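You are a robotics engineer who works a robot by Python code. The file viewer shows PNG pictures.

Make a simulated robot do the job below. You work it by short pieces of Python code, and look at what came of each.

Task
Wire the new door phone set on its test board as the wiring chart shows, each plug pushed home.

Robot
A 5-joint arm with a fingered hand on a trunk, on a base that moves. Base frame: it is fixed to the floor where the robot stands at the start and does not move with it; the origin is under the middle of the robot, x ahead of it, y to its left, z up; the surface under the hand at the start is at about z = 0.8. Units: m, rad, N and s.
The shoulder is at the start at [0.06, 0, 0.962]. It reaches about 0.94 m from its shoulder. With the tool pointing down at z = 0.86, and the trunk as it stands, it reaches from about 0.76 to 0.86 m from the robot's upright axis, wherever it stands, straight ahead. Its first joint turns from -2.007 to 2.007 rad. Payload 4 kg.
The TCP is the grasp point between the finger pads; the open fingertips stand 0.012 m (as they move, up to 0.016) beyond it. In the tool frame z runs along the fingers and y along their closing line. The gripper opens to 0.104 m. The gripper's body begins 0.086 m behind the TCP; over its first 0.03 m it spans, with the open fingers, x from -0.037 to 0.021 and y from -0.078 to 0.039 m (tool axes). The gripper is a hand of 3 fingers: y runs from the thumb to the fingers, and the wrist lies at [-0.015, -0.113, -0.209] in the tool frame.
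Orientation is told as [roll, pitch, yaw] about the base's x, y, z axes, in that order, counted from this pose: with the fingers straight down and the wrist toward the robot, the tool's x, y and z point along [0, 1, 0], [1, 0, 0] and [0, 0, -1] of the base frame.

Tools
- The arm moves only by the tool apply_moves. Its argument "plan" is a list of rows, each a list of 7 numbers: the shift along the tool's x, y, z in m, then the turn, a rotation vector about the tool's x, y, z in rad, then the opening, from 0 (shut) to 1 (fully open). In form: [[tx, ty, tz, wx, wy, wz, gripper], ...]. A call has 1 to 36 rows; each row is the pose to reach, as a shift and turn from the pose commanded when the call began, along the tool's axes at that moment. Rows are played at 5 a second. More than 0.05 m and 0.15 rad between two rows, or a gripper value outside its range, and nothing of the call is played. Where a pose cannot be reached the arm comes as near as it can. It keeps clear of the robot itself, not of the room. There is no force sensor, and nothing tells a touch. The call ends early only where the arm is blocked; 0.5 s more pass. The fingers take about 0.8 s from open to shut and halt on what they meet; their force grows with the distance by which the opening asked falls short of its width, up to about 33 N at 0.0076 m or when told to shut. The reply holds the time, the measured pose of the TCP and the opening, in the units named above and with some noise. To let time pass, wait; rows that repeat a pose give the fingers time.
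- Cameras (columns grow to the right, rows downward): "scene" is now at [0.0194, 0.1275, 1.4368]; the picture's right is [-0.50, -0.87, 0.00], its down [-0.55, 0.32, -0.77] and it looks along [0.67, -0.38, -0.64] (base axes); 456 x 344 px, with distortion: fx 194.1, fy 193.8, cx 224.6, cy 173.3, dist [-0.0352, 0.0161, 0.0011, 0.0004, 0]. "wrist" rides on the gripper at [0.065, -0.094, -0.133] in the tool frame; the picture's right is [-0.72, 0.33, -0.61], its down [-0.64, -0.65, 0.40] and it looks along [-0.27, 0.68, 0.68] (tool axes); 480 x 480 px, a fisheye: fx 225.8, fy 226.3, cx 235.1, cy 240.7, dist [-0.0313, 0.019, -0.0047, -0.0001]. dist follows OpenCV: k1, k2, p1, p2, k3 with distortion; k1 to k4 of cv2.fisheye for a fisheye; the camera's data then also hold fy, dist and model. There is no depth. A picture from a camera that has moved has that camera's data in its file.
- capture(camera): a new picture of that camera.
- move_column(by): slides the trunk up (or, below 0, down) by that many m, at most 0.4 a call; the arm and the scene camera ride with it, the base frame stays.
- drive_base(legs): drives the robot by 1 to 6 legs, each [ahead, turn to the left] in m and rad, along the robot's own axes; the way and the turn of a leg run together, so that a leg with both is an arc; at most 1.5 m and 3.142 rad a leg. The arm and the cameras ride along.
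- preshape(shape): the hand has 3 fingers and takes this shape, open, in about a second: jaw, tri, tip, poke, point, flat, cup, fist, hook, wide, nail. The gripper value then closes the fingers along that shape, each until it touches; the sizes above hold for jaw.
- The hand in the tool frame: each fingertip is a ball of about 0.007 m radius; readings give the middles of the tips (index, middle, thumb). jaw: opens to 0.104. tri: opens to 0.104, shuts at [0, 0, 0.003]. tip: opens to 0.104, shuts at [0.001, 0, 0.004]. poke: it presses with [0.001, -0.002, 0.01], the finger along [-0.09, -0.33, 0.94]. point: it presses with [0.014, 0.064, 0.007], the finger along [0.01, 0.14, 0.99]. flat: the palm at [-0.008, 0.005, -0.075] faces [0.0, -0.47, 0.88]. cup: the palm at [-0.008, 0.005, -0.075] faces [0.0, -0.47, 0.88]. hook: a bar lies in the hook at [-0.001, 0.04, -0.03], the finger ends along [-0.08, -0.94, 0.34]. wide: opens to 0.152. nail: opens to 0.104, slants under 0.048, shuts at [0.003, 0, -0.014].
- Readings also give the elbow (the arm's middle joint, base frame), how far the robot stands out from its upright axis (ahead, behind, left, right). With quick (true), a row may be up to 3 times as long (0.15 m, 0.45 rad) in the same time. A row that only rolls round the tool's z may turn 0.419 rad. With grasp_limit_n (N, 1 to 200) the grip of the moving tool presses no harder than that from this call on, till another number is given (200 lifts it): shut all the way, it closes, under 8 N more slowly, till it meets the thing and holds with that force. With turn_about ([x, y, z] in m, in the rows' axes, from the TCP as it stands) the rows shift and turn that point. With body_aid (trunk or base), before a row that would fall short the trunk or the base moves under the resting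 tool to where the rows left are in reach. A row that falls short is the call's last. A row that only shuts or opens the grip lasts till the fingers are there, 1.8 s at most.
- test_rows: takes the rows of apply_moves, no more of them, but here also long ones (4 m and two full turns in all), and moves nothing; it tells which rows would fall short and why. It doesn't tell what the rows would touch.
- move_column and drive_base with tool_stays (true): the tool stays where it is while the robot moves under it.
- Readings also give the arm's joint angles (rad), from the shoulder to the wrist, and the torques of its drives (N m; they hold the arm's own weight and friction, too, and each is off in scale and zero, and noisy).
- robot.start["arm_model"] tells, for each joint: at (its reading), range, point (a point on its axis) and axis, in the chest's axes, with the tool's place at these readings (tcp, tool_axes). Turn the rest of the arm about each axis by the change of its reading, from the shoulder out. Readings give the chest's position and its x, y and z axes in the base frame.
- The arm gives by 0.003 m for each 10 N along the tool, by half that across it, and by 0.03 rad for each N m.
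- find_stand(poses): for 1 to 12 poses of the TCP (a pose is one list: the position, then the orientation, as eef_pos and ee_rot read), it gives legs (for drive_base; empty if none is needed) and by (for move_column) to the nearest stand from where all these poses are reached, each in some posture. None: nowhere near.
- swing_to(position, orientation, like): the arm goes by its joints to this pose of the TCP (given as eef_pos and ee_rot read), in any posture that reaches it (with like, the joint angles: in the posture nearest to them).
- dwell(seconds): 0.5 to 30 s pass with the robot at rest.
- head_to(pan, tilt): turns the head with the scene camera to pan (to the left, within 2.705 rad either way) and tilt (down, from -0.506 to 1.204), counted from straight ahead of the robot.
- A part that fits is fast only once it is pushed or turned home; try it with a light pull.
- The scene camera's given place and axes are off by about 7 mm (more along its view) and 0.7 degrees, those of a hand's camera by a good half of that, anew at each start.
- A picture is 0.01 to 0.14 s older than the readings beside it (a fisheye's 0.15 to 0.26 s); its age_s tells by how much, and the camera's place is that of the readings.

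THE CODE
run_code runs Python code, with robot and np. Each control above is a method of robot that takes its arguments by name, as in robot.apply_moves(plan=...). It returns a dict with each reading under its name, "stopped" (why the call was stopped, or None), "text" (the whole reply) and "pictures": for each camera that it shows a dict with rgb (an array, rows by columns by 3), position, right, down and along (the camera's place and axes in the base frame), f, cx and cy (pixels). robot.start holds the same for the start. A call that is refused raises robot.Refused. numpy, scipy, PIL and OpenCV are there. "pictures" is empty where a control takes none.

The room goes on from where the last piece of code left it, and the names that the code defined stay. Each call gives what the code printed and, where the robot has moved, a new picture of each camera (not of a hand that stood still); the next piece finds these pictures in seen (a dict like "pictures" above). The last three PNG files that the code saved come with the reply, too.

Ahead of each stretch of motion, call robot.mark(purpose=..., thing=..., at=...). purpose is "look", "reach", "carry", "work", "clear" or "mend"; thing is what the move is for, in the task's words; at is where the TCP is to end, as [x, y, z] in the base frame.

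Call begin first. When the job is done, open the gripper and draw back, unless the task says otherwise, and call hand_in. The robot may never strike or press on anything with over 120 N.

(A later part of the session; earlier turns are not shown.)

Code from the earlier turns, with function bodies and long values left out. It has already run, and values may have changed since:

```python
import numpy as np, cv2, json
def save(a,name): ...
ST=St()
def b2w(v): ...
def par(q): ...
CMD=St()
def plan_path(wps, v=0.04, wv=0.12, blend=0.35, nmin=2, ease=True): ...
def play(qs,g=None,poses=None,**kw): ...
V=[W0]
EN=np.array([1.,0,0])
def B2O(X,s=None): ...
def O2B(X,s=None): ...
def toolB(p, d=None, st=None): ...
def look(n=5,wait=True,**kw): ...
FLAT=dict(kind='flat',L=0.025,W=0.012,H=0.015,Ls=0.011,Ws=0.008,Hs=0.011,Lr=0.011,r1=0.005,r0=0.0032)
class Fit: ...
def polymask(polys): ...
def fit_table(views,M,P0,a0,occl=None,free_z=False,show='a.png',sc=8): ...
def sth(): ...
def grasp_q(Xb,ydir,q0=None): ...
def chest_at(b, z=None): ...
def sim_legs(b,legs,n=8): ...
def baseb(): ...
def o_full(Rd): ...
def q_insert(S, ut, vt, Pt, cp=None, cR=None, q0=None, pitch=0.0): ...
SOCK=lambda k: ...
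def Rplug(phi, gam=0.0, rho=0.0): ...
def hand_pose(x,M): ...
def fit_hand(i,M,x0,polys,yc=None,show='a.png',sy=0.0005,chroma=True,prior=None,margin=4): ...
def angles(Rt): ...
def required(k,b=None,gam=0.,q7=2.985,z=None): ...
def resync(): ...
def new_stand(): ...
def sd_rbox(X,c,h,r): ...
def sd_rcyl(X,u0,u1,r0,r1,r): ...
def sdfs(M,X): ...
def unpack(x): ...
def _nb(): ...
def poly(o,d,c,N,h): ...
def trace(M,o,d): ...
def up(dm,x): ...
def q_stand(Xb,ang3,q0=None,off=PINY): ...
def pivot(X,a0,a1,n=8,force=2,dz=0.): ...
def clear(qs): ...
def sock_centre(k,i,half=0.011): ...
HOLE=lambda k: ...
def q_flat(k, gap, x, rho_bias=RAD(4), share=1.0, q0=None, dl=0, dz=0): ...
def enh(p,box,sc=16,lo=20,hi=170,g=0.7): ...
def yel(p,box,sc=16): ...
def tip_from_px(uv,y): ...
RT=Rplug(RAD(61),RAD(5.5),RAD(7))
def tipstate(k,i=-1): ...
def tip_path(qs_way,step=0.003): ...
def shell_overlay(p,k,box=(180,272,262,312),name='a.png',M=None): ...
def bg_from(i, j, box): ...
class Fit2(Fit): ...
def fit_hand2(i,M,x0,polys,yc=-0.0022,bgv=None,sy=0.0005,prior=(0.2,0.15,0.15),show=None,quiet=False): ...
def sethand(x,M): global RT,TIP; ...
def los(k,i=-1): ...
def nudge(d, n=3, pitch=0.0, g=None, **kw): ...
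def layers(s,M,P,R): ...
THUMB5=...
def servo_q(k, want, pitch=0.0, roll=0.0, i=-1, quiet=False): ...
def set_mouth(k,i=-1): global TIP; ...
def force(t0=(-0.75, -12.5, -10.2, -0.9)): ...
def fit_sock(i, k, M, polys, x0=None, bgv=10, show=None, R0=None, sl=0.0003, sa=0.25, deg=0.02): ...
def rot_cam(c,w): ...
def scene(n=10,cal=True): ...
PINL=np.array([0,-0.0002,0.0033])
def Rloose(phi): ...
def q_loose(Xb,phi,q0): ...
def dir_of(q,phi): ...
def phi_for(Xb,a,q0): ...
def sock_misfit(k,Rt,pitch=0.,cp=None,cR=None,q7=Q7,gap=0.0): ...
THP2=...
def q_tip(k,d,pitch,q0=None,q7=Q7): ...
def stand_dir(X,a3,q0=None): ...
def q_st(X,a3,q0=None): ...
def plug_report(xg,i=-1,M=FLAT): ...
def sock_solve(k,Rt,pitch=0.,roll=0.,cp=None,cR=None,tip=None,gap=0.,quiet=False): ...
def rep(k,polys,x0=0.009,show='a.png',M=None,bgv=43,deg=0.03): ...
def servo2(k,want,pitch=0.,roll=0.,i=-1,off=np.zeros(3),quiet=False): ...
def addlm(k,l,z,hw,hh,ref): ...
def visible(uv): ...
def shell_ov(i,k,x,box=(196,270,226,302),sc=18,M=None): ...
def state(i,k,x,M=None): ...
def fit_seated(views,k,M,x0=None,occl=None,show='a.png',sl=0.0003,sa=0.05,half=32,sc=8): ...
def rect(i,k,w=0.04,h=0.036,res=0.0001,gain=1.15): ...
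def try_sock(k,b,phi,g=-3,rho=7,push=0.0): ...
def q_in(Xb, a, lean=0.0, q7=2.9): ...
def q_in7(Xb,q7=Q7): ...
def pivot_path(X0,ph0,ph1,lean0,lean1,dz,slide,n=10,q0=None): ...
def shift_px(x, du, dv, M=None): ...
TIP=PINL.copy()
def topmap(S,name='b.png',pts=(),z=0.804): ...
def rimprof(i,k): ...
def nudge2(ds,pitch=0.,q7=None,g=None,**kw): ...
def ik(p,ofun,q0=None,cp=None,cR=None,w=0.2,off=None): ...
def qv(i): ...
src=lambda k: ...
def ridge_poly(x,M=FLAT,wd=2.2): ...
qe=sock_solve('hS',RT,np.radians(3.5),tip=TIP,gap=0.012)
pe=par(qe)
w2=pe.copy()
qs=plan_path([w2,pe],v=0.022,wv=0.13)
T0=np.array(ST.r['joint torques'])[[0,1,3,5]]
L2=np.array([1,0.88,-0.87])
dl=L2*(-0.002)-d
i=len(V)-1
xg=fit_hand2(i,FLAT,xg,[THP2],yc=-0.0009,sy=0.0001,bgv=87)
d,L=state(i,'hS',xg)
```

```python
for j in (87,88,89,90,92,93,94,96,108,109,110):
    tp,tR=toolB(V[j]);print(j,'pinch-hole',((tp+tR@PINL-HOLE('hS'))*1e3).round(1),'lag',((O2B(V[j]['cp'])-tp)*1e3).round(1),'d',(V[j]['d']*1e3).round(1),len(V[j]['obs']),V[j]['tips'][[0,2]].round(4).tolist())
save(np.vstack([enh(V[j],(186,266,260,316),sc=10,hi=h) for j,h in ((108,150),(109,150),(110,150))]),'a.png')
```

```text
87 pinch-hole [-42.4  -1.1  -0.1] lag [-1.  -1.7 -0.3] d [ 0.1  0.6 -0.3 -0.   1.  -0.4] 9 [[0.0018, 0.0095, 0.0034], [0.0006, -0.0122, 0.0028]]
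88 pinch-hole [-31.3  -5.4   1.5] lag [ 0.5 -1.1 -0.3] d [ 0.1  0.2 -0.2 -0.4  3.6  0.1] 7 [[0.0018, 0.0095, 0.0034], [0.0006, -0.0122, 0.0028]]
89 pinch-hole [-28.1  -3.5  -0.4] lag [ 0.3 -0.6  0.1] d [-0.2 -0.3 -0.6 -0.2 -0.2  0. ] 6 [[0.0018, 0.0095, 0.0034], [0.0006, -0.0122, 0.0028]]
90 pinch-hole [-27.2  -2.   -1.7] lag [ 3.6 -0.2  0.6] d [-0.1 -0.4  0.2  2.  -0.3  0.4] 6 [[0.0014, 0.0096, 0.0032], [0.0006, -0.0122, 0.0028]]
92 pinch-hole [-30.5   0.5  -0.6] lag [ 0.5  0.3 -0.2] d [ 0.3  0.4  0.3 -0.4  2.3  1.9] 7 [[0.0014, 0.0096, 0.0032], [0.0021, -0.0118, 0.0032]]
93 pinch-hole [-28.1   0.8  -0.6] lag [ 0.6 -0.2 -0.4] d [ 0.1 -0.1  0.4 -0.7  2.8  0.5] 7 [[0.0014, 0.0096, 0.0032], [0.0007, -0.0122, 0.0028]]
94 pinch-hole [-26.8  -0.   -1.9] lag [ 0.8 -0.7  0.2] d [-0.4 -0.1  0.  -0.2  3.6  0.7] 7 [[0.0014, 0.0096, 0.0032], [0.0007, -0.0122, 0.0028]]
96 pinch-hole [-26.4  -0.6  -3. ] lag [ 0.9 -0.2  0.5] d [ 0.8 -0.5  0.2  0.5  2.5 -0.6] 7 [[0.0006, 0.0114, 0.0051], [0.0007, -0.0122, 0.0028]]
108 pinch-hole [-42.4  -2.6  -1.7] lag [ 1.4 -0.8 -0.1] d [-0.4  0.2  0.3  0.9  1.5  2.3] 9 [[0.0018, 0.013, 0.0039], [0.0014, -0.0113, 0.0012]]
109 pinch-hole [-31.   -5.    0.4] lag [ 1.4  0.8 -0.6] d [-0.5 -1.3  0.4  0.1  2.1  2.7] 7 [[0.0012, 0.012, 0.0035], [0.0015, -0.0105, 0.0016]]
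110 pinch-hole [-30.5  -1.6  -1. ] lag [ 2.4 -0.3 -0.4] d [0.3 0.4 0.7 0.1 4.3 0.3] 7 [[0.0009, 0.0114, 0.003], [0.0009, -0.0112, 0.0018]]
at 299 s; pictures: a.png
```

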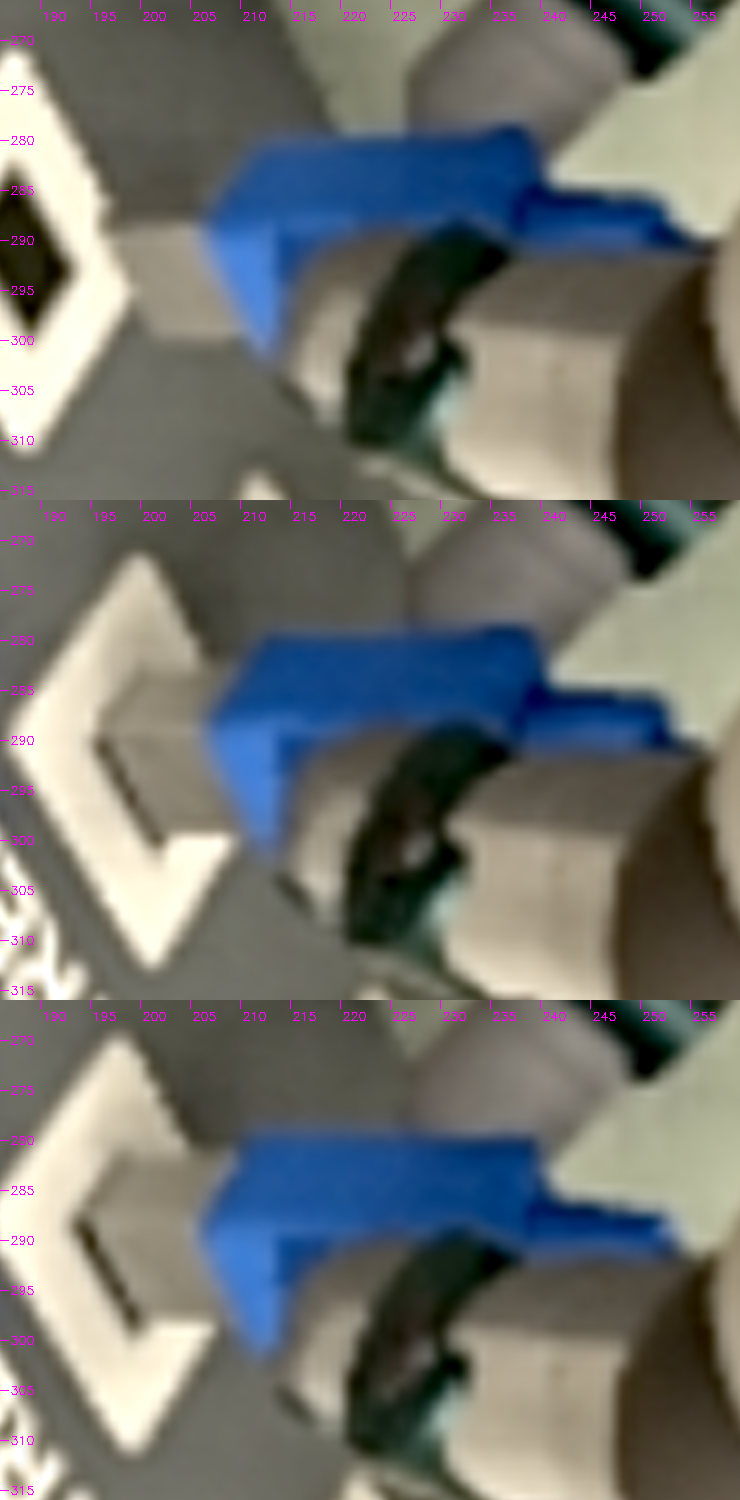

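```python
r=nudge2(np.array([[-1.5,0,0.2],[-2.6,0.0,0.6]])*1e-3,g=0.0)
p=look(verbose=0,free=False);i=len(V)-1
for j in (109,110): 
    x_=fit_hand2(j,FLAT,xg,[THP2],yc=0.0006,sy=0.00003,bgv=87);state(j,'hS',x_)
xg=fit_hand2(i,FLAT,x_,[THP2],yc=0.0006,sy=0.00003,bgv=87)
d,L=state(i,'hS',xg);print(force(T0));rimprof(i,'hS')
save(np.hstack([rect(j,'hS',w=0.024,h=0.022,res=0.00007,gain=1.4) for j in (94,109,110,i)]),'a.png')
```

```text
t 299.2 tcp(b) [ 0.851  -0.2861  0.8496]  meas-cmd mm [-2.2  0.3 -0.4] mrad [ 0. -0.  2.] w 0.0132 chest z 0.9607
v 109 grip mm [-2.1  0.6  8.3] phi 61.0 gam 5.6 rho 9.6 rms 0.56 tip px [199.53 291.03]
tip-hole mm (n,l,z) [-0.53 -2.09  0.97] misfit [ 1.4 -4.3 -2.2] hole px [200.56 292.01] tip px [199.53 291.03]
   off the line of sight (l,z) mm [-1.6   0.48] los [ 1.    0.92 -0.93]
v 110 grip mm [-2.   0.6  8.7] phi 56.9 gam 5.1 rho 6.7 rms 0.47 tip px [198.37 289.44]
tip-hole mm (n,l,z) [ 0.12 -0.56 -0.52] misfit [-1.7 -4.1 -6.3] hole px [198.48 290.34] tip px [198.37 289.44]
   off the line of sight (l,z) mm [-0.66 -0.41] los [ 1.    0.9  -0.93]
v 111 grip mm [-2.2  0.6  8.5] phi 60.1 gam 5.9 rho 4.8 rms 0.46 tip px [199.24 291.01]
tip-hole mm (n,l,z) [-1.56  0.85 -0.7 ] misfit [-3.4 -4.7 -3.1] hole px [197.02 290.8 ] tip px [199.24 291.01]
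   off the line of sight (l,z) mm [ 2.24 -2.11] los [ 1.    0.89 -0.91]
[-0.5  0.3 -0. ]
111 [(-4.5, 0.16, 12, 1.9), (-3.0, 12.26, 7, 2.4), (-1.5, 4.96, 10, 2.5), (0.0, 4.88, 10, 2.5), (1.5, 5.97, 12, 2.5), (3.0, 5.92, 10, 2.4), (4.5, 7.67, 9, 2.3)]
at 300 s; pictures: scene, wrist, a.png
```

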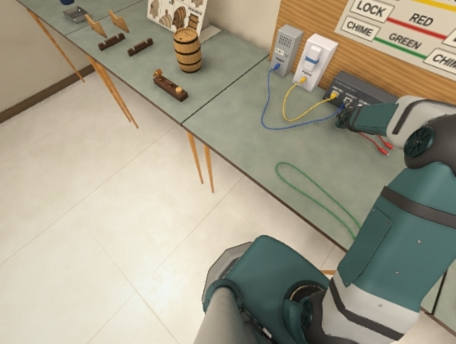

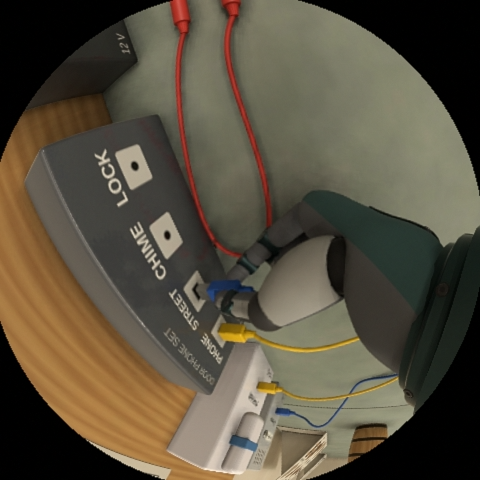

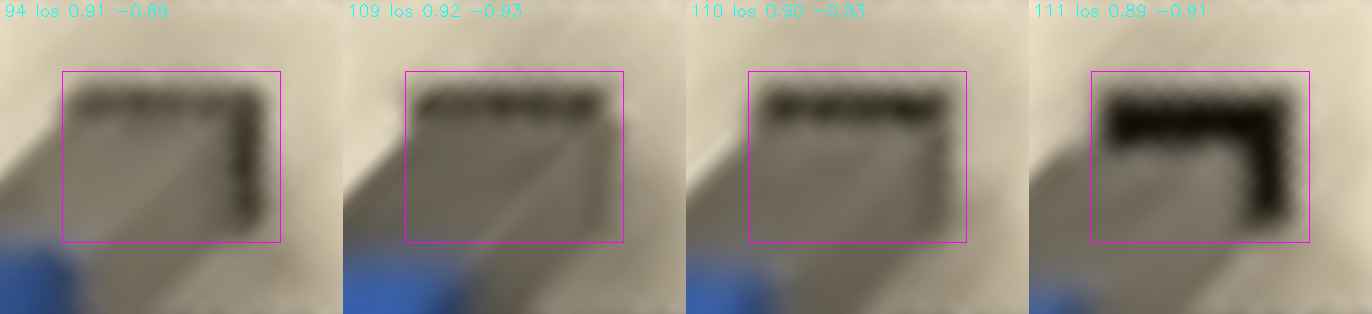

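```python
save(np.vstack([enh(V[j],(190,274,245,306),sc=16,hi=h) for j,h in ((92,170),(109,170),(111,170))]),'a.png')
for j,x0 in ((92,np.r_[-0.002,-0.001,0.0043,np.radians([59,3,3])]),(108,xg),(109,xg),(111,xg)):
    x1=fit_hand2(j,FLAT,x0,[THP2],yc=x0[1],sy=0.00003,bgv=87,prior=(0.4,0.3,0.5))
    x2=fit_hand2(j,FLAT,x1,[THP2]+ridge_poly(x1),yc=x0[1],sy=0.00003,bgv=87,prior=(0.4,0.3,0.5))
save(np.hstack([rect(j,'hS',w=0.024,h=0.022,res=0.00004,gain=1.4) for j in (92,111)]),'b.png')
```

```text
v 92 grip mm [-1.4 -1.   4.3] phi 58.7 gam 2.7 rho 3.5 rms 0.55 tip px [200.48 288.85]
v 92 grip mm [-1.5 -1.   4.4] phi 58.7 gam 2.3 rho 0.7 rms 0.49 tip px [200.52 288.76]
v 108 grip mm [-2.2  0.6  8.3] phi 60.5 gam 5.6 rho 7.0 rms 0.46 tip px [199.47 290.9 ]
v 108 grip mm [-2.   0.6  8.2] phi 61.4 gam 5.6 rho 12.2 rms 0.41 tip px [199.6  291.11]
v 109 grip mm [-2.1  0.6  8.1] phi 61.0 gam 5.8 rho 8.4 rms 0.55 tip px [199.55 291.04]
v 109 grip mm [-1.9  0.6  7.7] phi 60.7 gam 6.7 rho 12.6 rms 0.50 tip px [199.37 291.1 ]
v 111 grip mm [-2.3  0.6  8.6] phi 59.8 gam 6.1 rho 5.8 rms 0.46 tip px [199.11 291.01]
v 111 grip mm [-2.4  0.6  8.7] phi 59.5 gam 5.9 rho 7.5 rms 0.46 tip px [199.18 290.96]
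at 300 s; pictures: a.png, b.png
```

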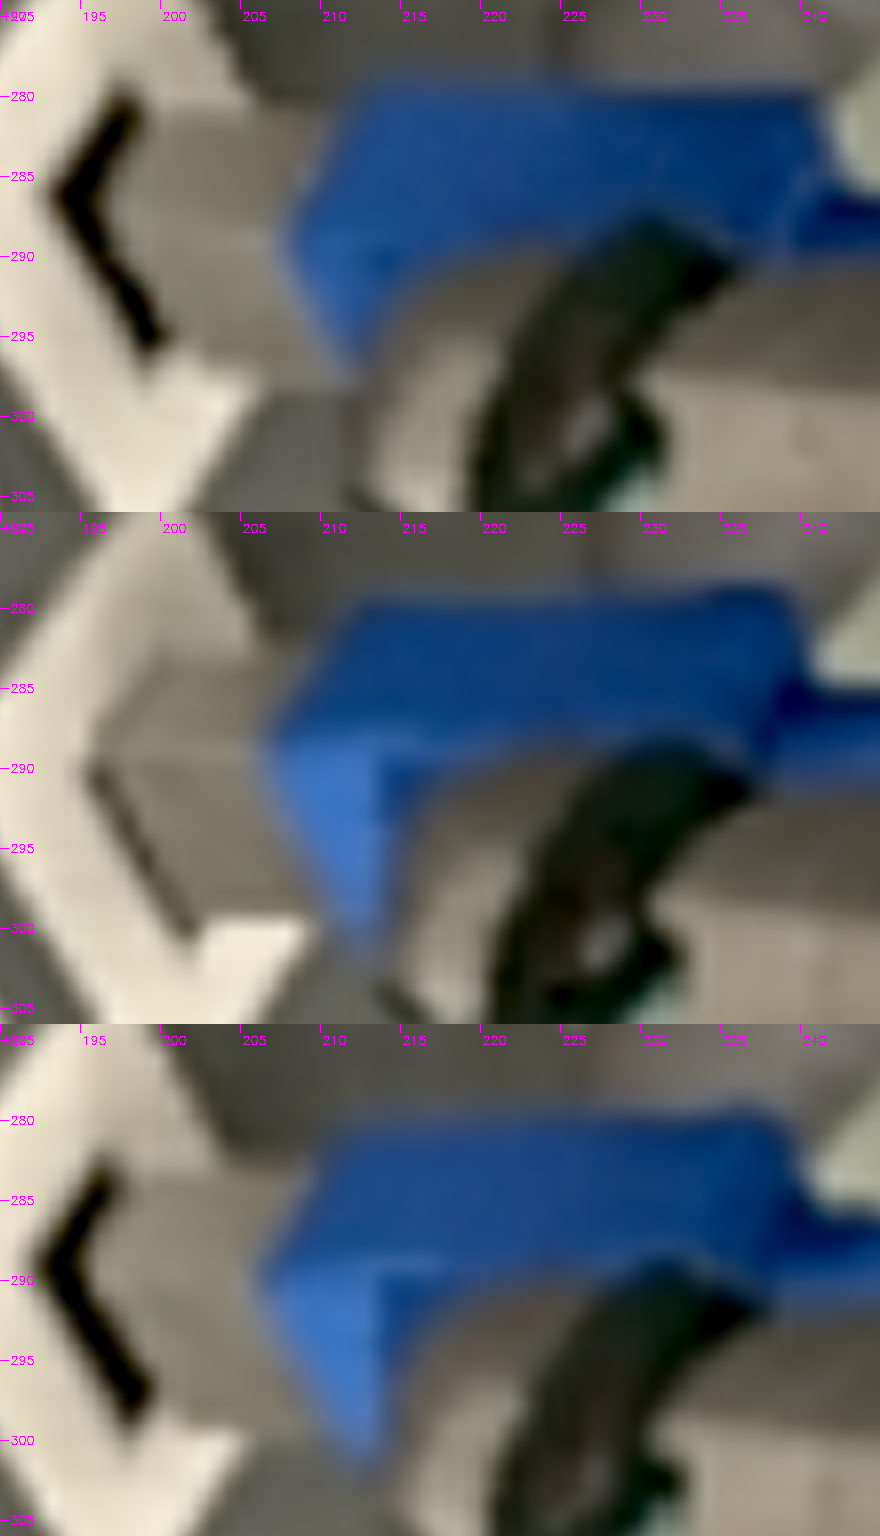

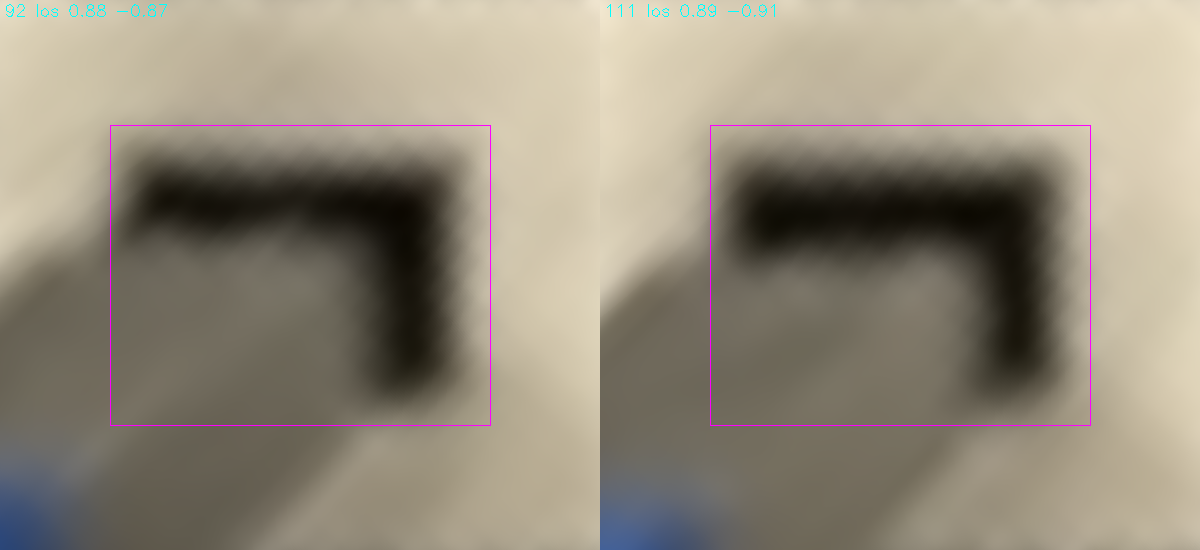

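```python
xg=0.5*(x1+x2);sethand(xg,FLAT);d,L=state(i,'hS',xg)
r=nudge2(np.array([[0.0,-0.5,0.4],[0.2,-1.1,0.8]])*1e-3,pitch=np.radians(1.2),q7=3.006,g=0.0)
p=look(verbose=0,free=False);i=len(V)-1
xg=fit_hand2(i,FLAT,xg,[THP2],yc=0.0006,sy=0.00003,bgv=87)
d,L=state(i,'hS',xg);print(force(T0),ST.q);rimprof(i,'hS')
save(np.hstack([rect(j,'hS',w=0.024,h=0.022,res=0.00007,gain=1.4) for j in (94,110,111,i)]),'a.png')
```

```text
tip-hole mm (n,l,z) [-1.52  0.77 -0.66] misfit [-1.6 -4.8 -3.5] hole px [197.02 290.8 ] tip px [199.15 290.99]
   off the line of sight (l,z) mm [ 2.13 -2.03] los [ 1.    0.89 -0.91]
t 300.4 tcp(b) [ 0.8532 -0.2871  0.8479]  meas-cmd mm [-0.2 -0.  -2.1] mrad [-0.  0.  0.] w 0.0132 chest z 0.9607
v 112 grip mm [-2.2  0.6  8.4] phi 60.3 gam 5.7 rho 4.5 rms 0.53 tip px [199.35 290.95]
tip-hole mm (n,l,z) [-0.72 -0.34 -0.17] misfit [-2.5 -5.6 -3.8] hole px [198.78 291.35] tip px [199.35 290.95]
   off the line of sight (l,z) mm [ 0.3  -0.79] los [ 1.    0.89 -0.85]
[-0.8 -0.2  0.6] [-0.38   0.681  1.698 -0.112  3.007]
112 [(-4.5, 3.89, 18, 3.1), (-3.0, 2.85, 25, 3.3), (-1.5, 3.18, 24, 3.1), (0.0, 3.26, 27, 3.0), (1.5, 3.49, 25, 3.2), (3.0, 3.75, 18, 3.1), (4.5, 3.64, 21, 3.2)]
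at 301 s; pictures: scene, wrist, a.png
```

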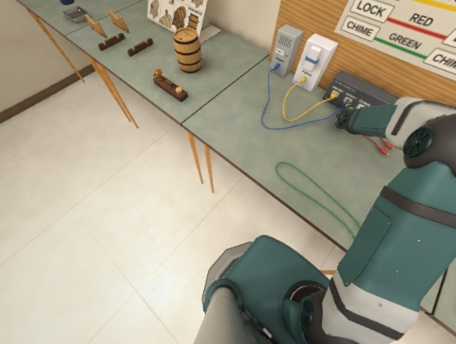

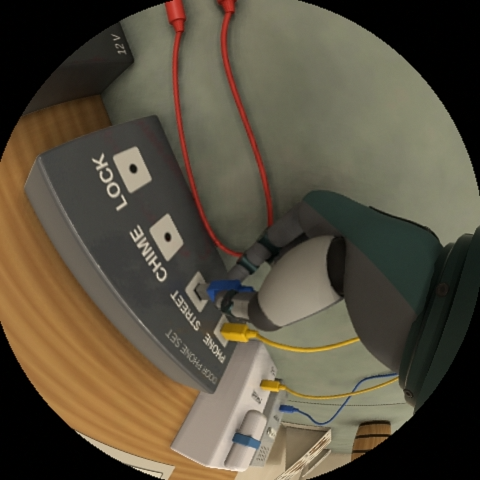

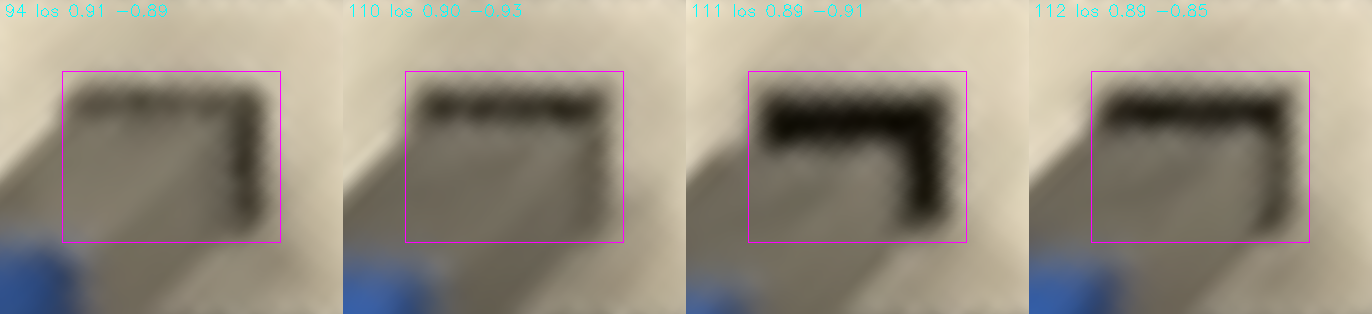

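```python
r=nudge2(np.array([[0.2,0.4,0.4],[0.8,0.5,0.5]])*1e-3,g=0.0)
p=look(verbose=0,free=False);i=len(V)-1
xg=fit_hand2(i,FLAT,xg,[THP2],yc=0.0006,sy=0.00003,bgv=87)
d,L=state(i,'hS',xg);print(force(T0),ST.q);rimprof(i,'hS')
save(np.hstack([rect(j,'hS',w=0.024,h=0.022,res=0.00007,gain=1.4) for j in (94,110,112,i)]),'a.png')
```

```text
t 301.4 tcp(b) [ 0.8528 -0.2879  0.85  ]  meas-cmd mm [-1.3 -1.2 -0.5] mrad [ 0. -0.  3.] w 0.0132 chest z 0.9607
v 113 grip mm [-2.5  0.6  8.6] phi 58.5 gam 7.7 rho 7.6 rms 0.49 tip px [198.74 291.44]
tip-hole mm (n,l,z) [-0.68 -0.66  1.79] misfit [ 0.5 -7.9 -5.1] hole px [199.41 290.49] tip px [198.74 291.44]
   off the line of sight (l,z) mm [-0.05  1.2 ] los [ 1.    0.89 -0.86]
[-0.9 -0.1  0.6] [-0.38   0.679  1.698 -0.11   3.007]
113 [(-4.5, 2.94, 33, 3.6), (-3.0, 1.62, 56, 3.6), (-1.5, 2.22, 48, 3.7), (0.0, 2.11, 46, 3.5), (1.5, 2.04, 49, 3.6), (3.0, 2.72, 37, 3.6), (4.5, 2.35, 50, 3.6)]
at 302 s; pictures: scene, wrist, a.png
```

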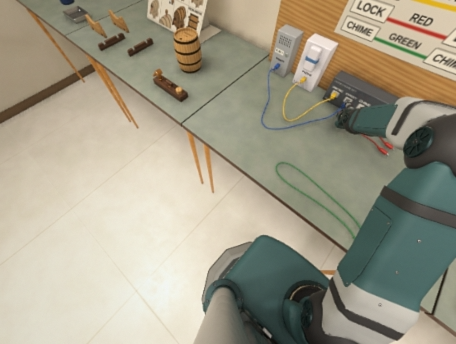

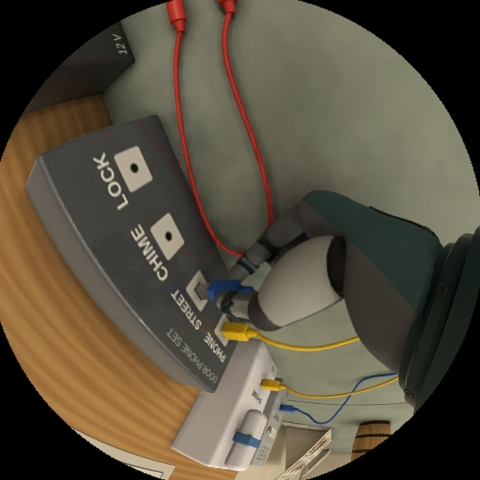

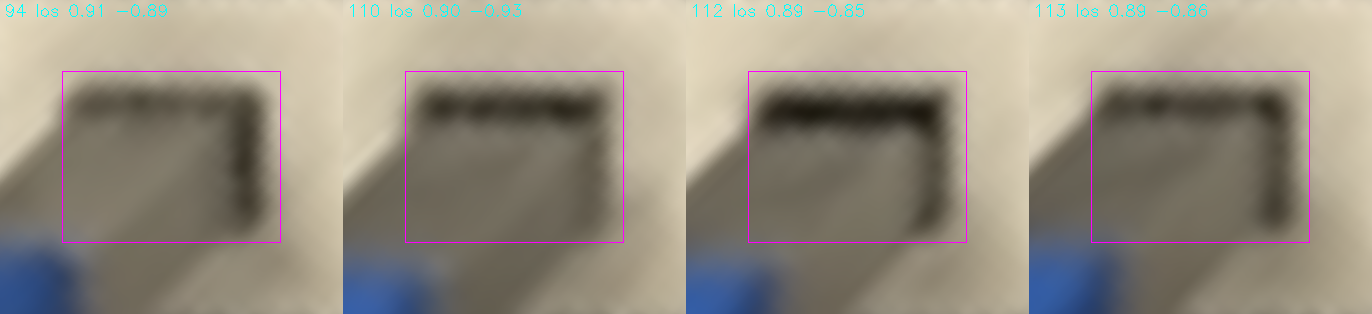

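```python
r=nudge2(np.array([[0.9,0.0,-0.1],[2.0,-0.1,-0.1],[3.2,-0.2,0.0],[4.2,-0.3,0.1]])*1e-3,g=0.0)
p=look(verbose=0,free=False);i=len(V)-1
print(force(T0),ST.q)
xk=fit_sock(i,'hS',FLAT,[THP2],x0=[0.002,0,0,0,0,0],bgv=87,show=None)
save(np.hstack([rect(j,'hS',w=0.024,h=0.022,res=0.00007,gain=1.4) for j in (110,112,113,i)]),'a.png')
save(np.vstack([enh(V[j],(186,266,260,316),sc=10,hi=170) for j in (113,i)]),'b.png')
```

```text
t 303.0 tcp(b) [ 0.8565 -0.287   0.8499]  meas-cmd mm [-1.9 -0.1 -0.7] mrad [ 0. -0.  2.] w 0.0132 chest z 0.9607
[3.2 1.1 0.1] [-0.379  0.686  1.686 -0.105  3.005]
v 114 depth 1.1 off l,z [0.1 0.1] roll,pitch(+down),yaw [ 1.1 -1.4  0.9] rms 0.45 pinch in plug [-16.3   1.2   2.6] pinch-hole [-27.1  -2.9   0.7]
at 303 s; pictures: scene, wrist, a.png, b.png
```

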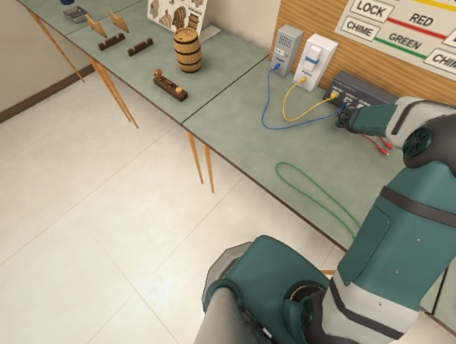

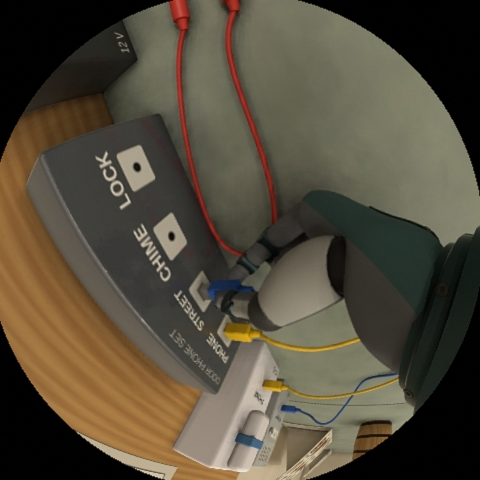

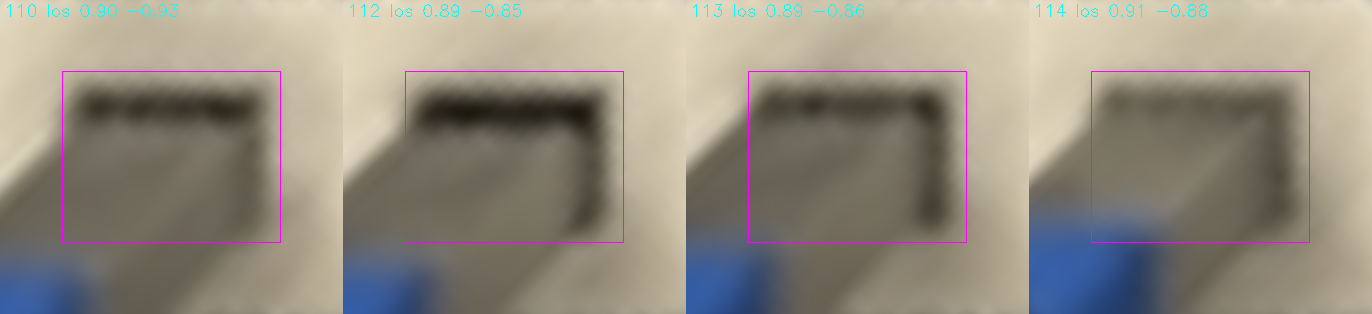

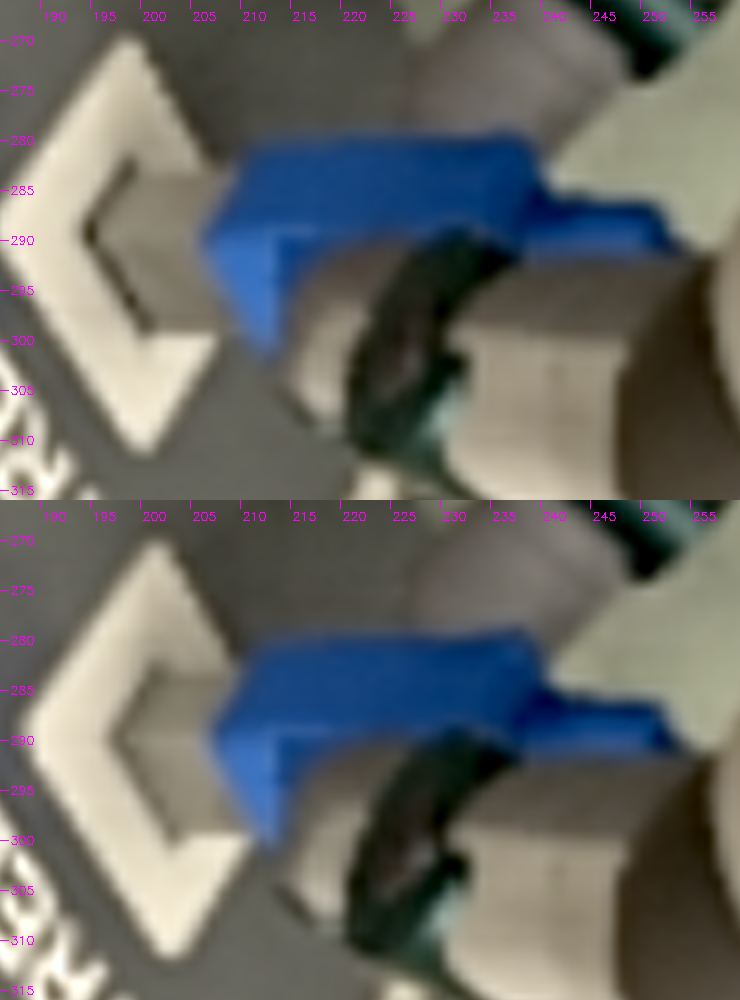

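```python
TIP=PINL.copy()
r=nudge2(np.array([[0.5,0,0],[2,-0.1,0.0],[3.5,-0.2,0.0],[5,-0.3,0.1],[6.5,-0.3,0.1],[7.5,-0.4,0.2]])*1e-3,pitch=np.radians(-2.5),g=0.0,grasp_limit_n=18)
p=look(verbose=0,free=False);i=len(V)-1
print(force(T0),ST.q,ST.r['fingertips'])
xk=fit_sock(i,'hS',FLAT,[THP2],x0=[0.005,0,0,0,0,0],bgv=87,show='a.png',deg=0.01,sl=0.0001)
```

```text
t 304.7 tcp(b) [ 0.859  -0.287   0.8503]  meas-cmd mm [-6.8  0.3 -0.6] mrad [ 1. -2.  3.] w 0.0120 chest z 0.9622
[ 9.5  1.8 -0.7] [-0.377  0.691  1.635 -0.01   3.011] [[0.0033, 0.0126, 0.0042], [-0.0081, -0.0034, -0.0588], [0.0019, -0.0088, 0.0018]]
v 115 depth 5.3 off l,z [-0. -0.] roll,pitch(+down),yaw [-2.7 -1.6  1.7] rms 0.70 pinch in plug [-16.    2.6   2. ] pinch-hole [-22.7  -2.5   2.1]
at 305 s; pictures: scene, wrist, a.png
```

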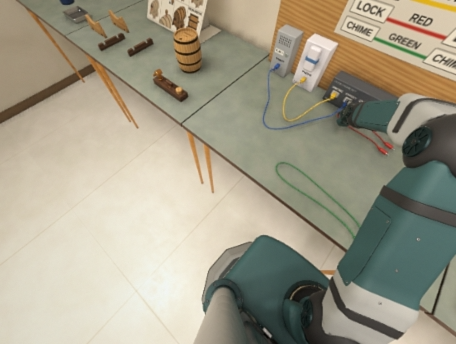

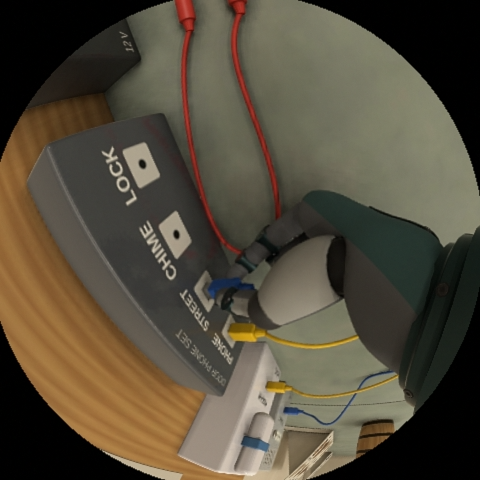

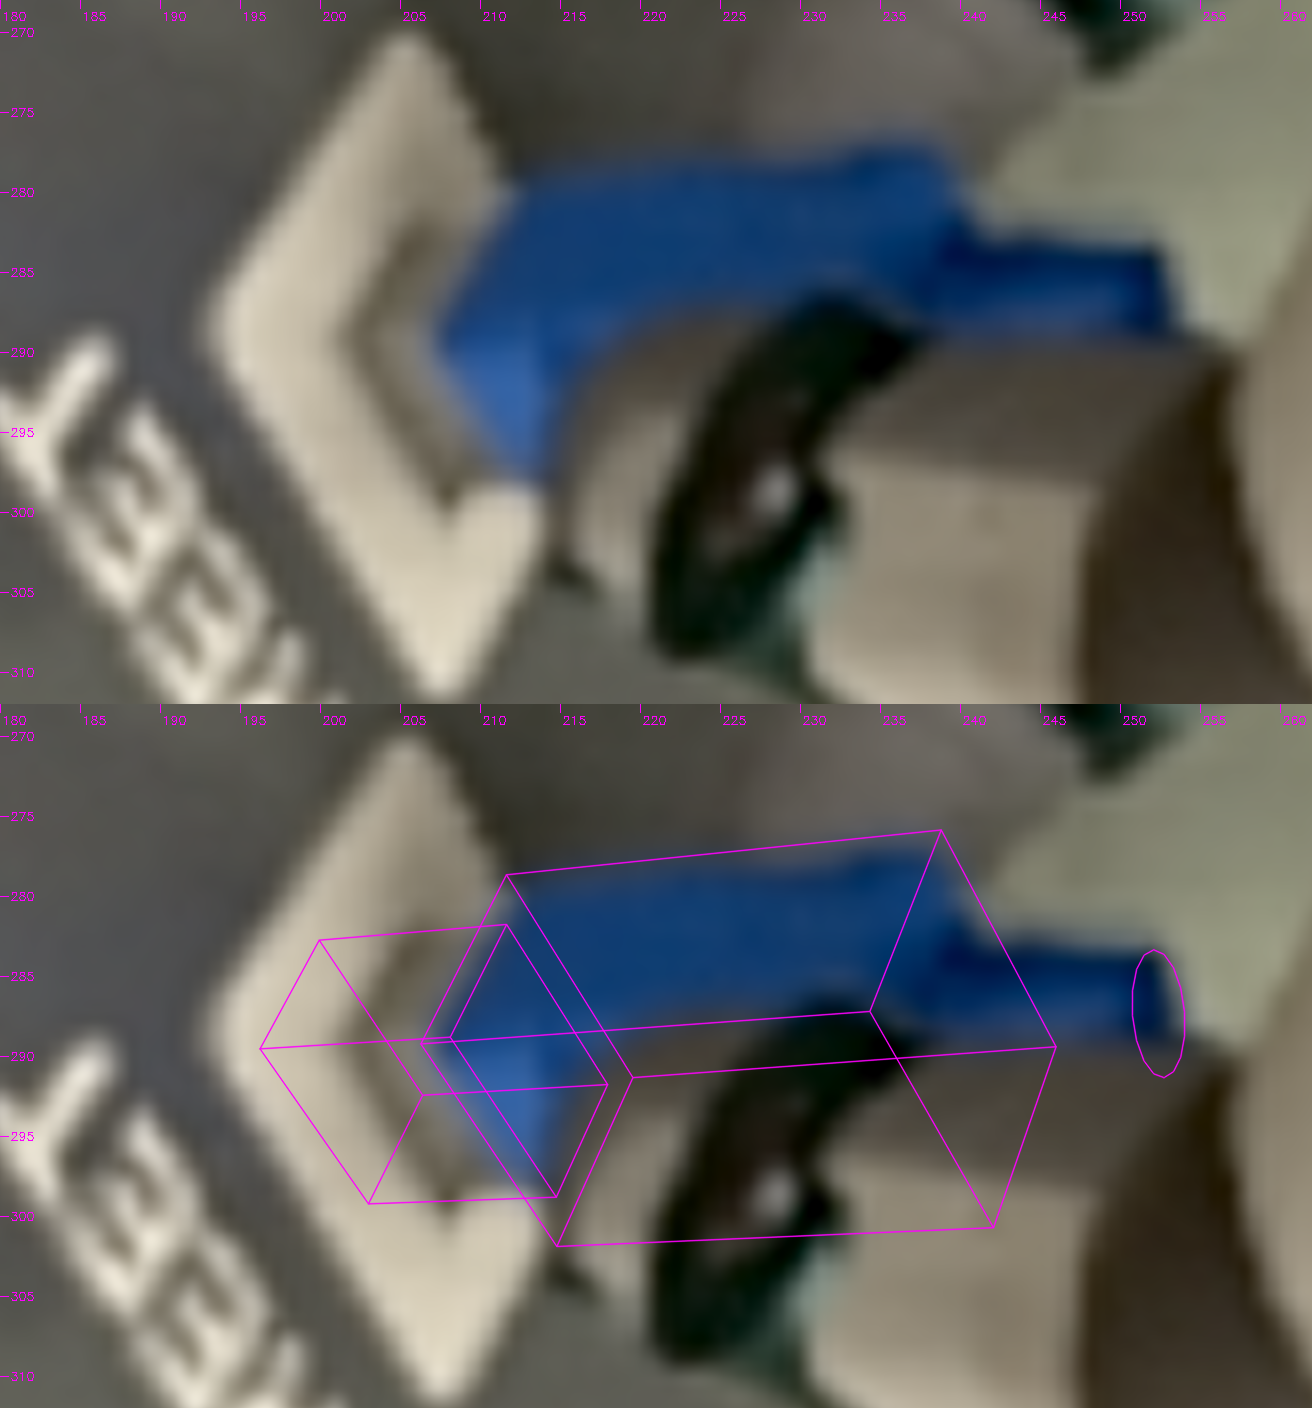

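```python
dl=np.array([15.5,-1.0,0.0])*1e-3
r=nudge2([dl*s for s in (0.03,0.15,0.35,0.55,0.72,0.87,1)],q7=2.995,g=0.0,grasp_limit_n=200)
p=look(verbose=0,free=False);i=len(V)-1
print(force(T0),ST.q,ST.r['fingertips'])
xk=fit_sock(i,'hS',FLAT,[THUMB5],x0=[0.010,0,0,0,0,0],bgv=87,show='a.png',deg=0.005,sl=0.00003)
```

```text
t 307.2 tcp(b) [ 0.8691 -0.2882  0.8511]  meas-cmd mm [-12.2   0.3   0.1] mrad [1. 5. 1.] w 0.0110 chest z 0.9608
[28.8  3.7 -3.3] [-0.372  0.719  1.585  0.024  3.002] [[0.0016, 0.0126, 0.0035], [-0.0081, -0.0034, -0.0588], [-0.0012, -0.0088, 0.0015]]
v 116 depth 10.7 off l,z [0. 0.] roll,pitch(+down),yaw [ 1.8 -1.   1.1] rms 0.72 pinch in plug [-12.    2.6   2.5] pinch-hole [-13.3  -2.8   2.3]
at 308 s; pictures: scene, wrist, a.png
```

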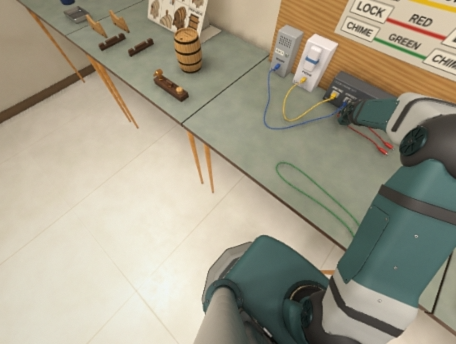

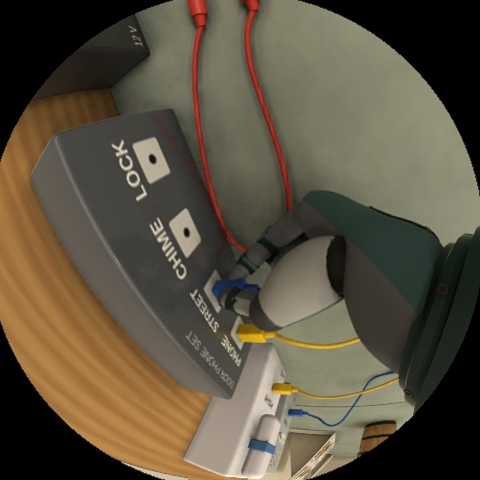

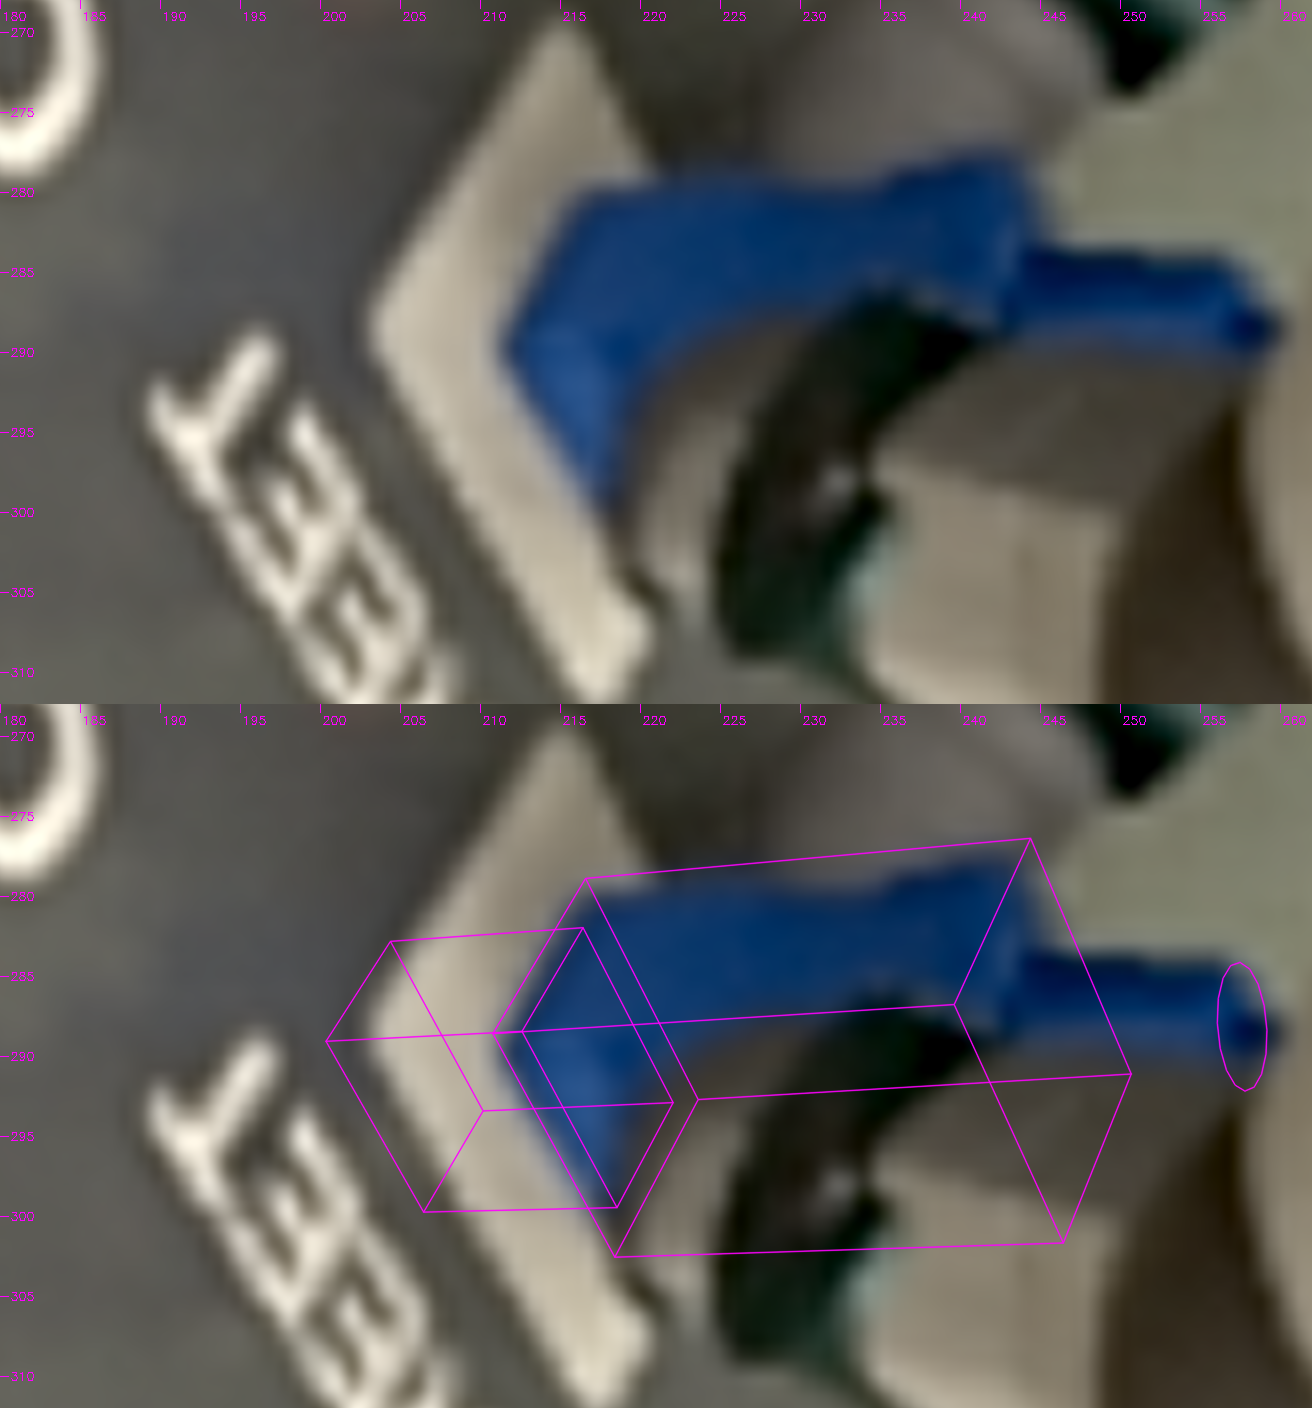

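```python
dl=np.array([3.5,-0.3,0.0])*1e-3
r=nudge2([dl*s for s in (0.5,1)],g=0.0)
p=look(verbose=0,free=False);i=len(V)-1
print(force(T0),ST.q,ST.r['fingertips'])
xk=fit_sock(i,'hS',FLAT,[THUMB5],x0=[0.0107,0,0,0,0,0],bgv=87,show=None,deg=0.005,sl=0.00003)
save(np.hstack([rect(j,'hS',w=0.04,h=0.036,res=0.0001,gain=1.3) for j in (115,116,i)]),'a.png')
```

```text
t 308.4 tcp(b) [ 0.8715 -0.2876  0.8519]  meas-cmd mm [-13.3   1.2   0.9] mrad [-1.  6.  4.] w 0.0114 chest z 0.9607
[33.9  5.4 -4.1] [-0.37   0.723  1.573  0.031  3.002] [[0.0016, 0.0126, 0.0035], [-0.0081, -0.0034, -0.0588], [-0.0022, -0.0082, 0.0012]]
v 117 depth 11.0 off l,z [0. 0.] roll,pitch(+down),yaw [-2.2 -0.5  0.6] rms 0.63 pinch in plug [-10.2   2.7   2.9] pinch-hole [-11.3  -2.9   2.7]
at 309 s; pictures: scene, wrist, a.png
```

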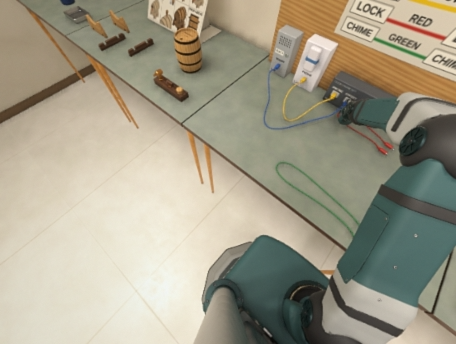

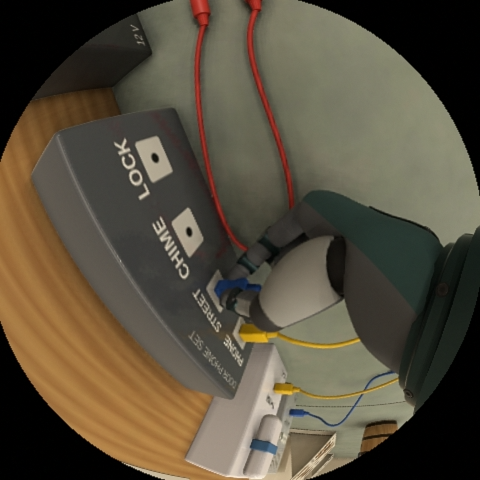

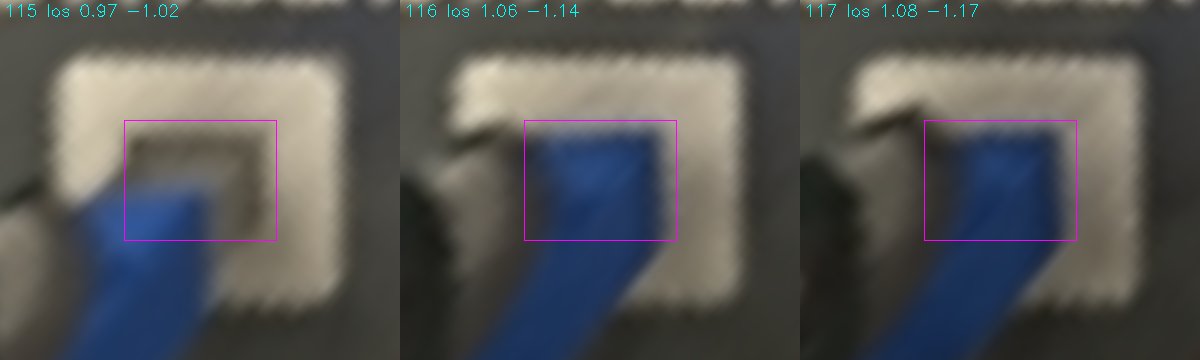

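```python
dl=np.array([-19.5,1.5,0.0])*1e-3
r=nudge2([dl*s for s in (0.3,0.6,0.85,1)],g=0.0)
p=look(verbose=0,free=False);i=len(V)-1
print(force(T0),ST.q)
xk=fit_sock(i,'hS',FLAT,[THUMB5],x0=[0.0107,0,0,0,0,0],bgv=87,show=None,deg=0.005,sl=0.00003)
save(np.hstack([rect(j,'hS',w=0.04,h=0.036,res=0.0001,gain=1.3) for j in (116,117,i)]),'a.png')
```

```text
t 309.9 tcp(b) [ 0.8687 -0.2854  0.8518]  meas-cmd mm [3.3 1.8 0.8] mrad [ 8. -6.  2.] w 0.0103 chest z 0.9616
[-13.8  -3.4   1.9] [-0.374  0.705  1.611 -0.007  2.993]
v 118 depth 10.0 off l,z [0. 0.] roll,pitch(+down),yaw [ 4.8  0.4 -0.5] rms 0.68 pinch in plug [-12.6   2.2   1.5] pinch-hole [-14.6  -1.5   2.2]
at 310 s; pictures: scene, wrist, a.png
```

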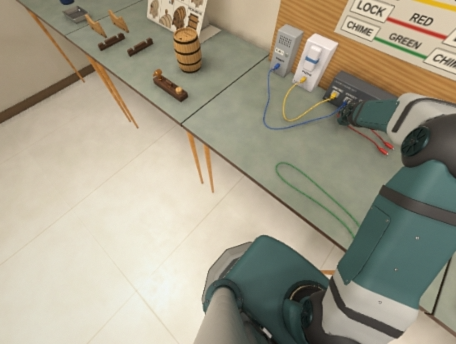

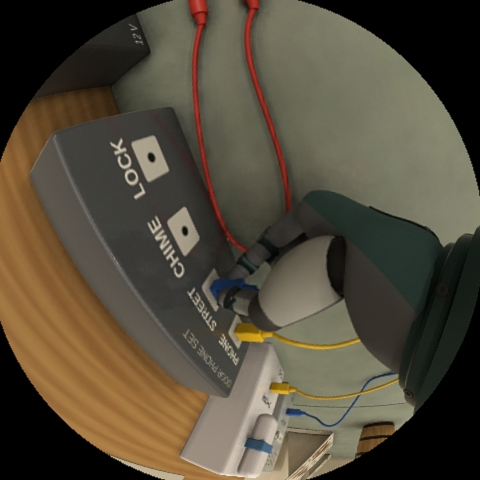

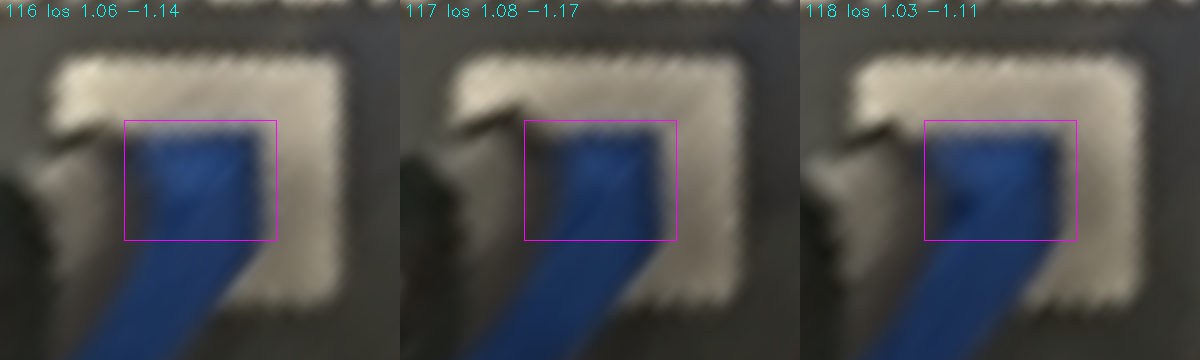

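```python
tp,tR=toolB(V[-1]);zb=tR[:,2].copy();zb[2]=0;zb/=np.linalg.norm(zb);print(zb)
r=nudge2(np.array([[5,0,0],[10,0,-0.5],[5.5,0.5,-1.0]])*1e-3,g=0.0)
robot.mark(purpose='clear',thing='blue plug in hub STREET',at=list(map(float,CMD.p+b2w(-zb*0.05))))
ds=[[0,0,0],[0,0,0],-zb*0.006+[0,-0.001,0],-zb*0.02+[0,-0.005,0.001],-zb*0.04+[0,-0.014,0.005]]
r=nudge2(np.array(ds),g=[0.12,0.21,0.21,0.21,0.21])
p=look(verbose=0);i=len(V)-1
fit_seated([i],'hS',FLAT,show='a.png')
```

```text
[0.90414287 0.42723024 0.        ]
t 311.5 tcp(b) [ 0.87   -0.2861  0.8512]  meas-cmd mm [-0.9  0.7  1.2] mrad [ 2. -5.  1.] w 0.0105 chest z 0.9614
t 313.4 tcp(b) [ 0.8346 -0.3169  0.8565]  meas-cmd mm [0.3 0.4 1.5] mrad [ 4. -2.  1.] w 0.0235 chest z 0.9614
[119] depth 7.82 off l,z [-0.24 -0.03] angles [-5.3  8.   4.2] rms 1.27
at 314 s; pictures: scene, wrist, a.png
```

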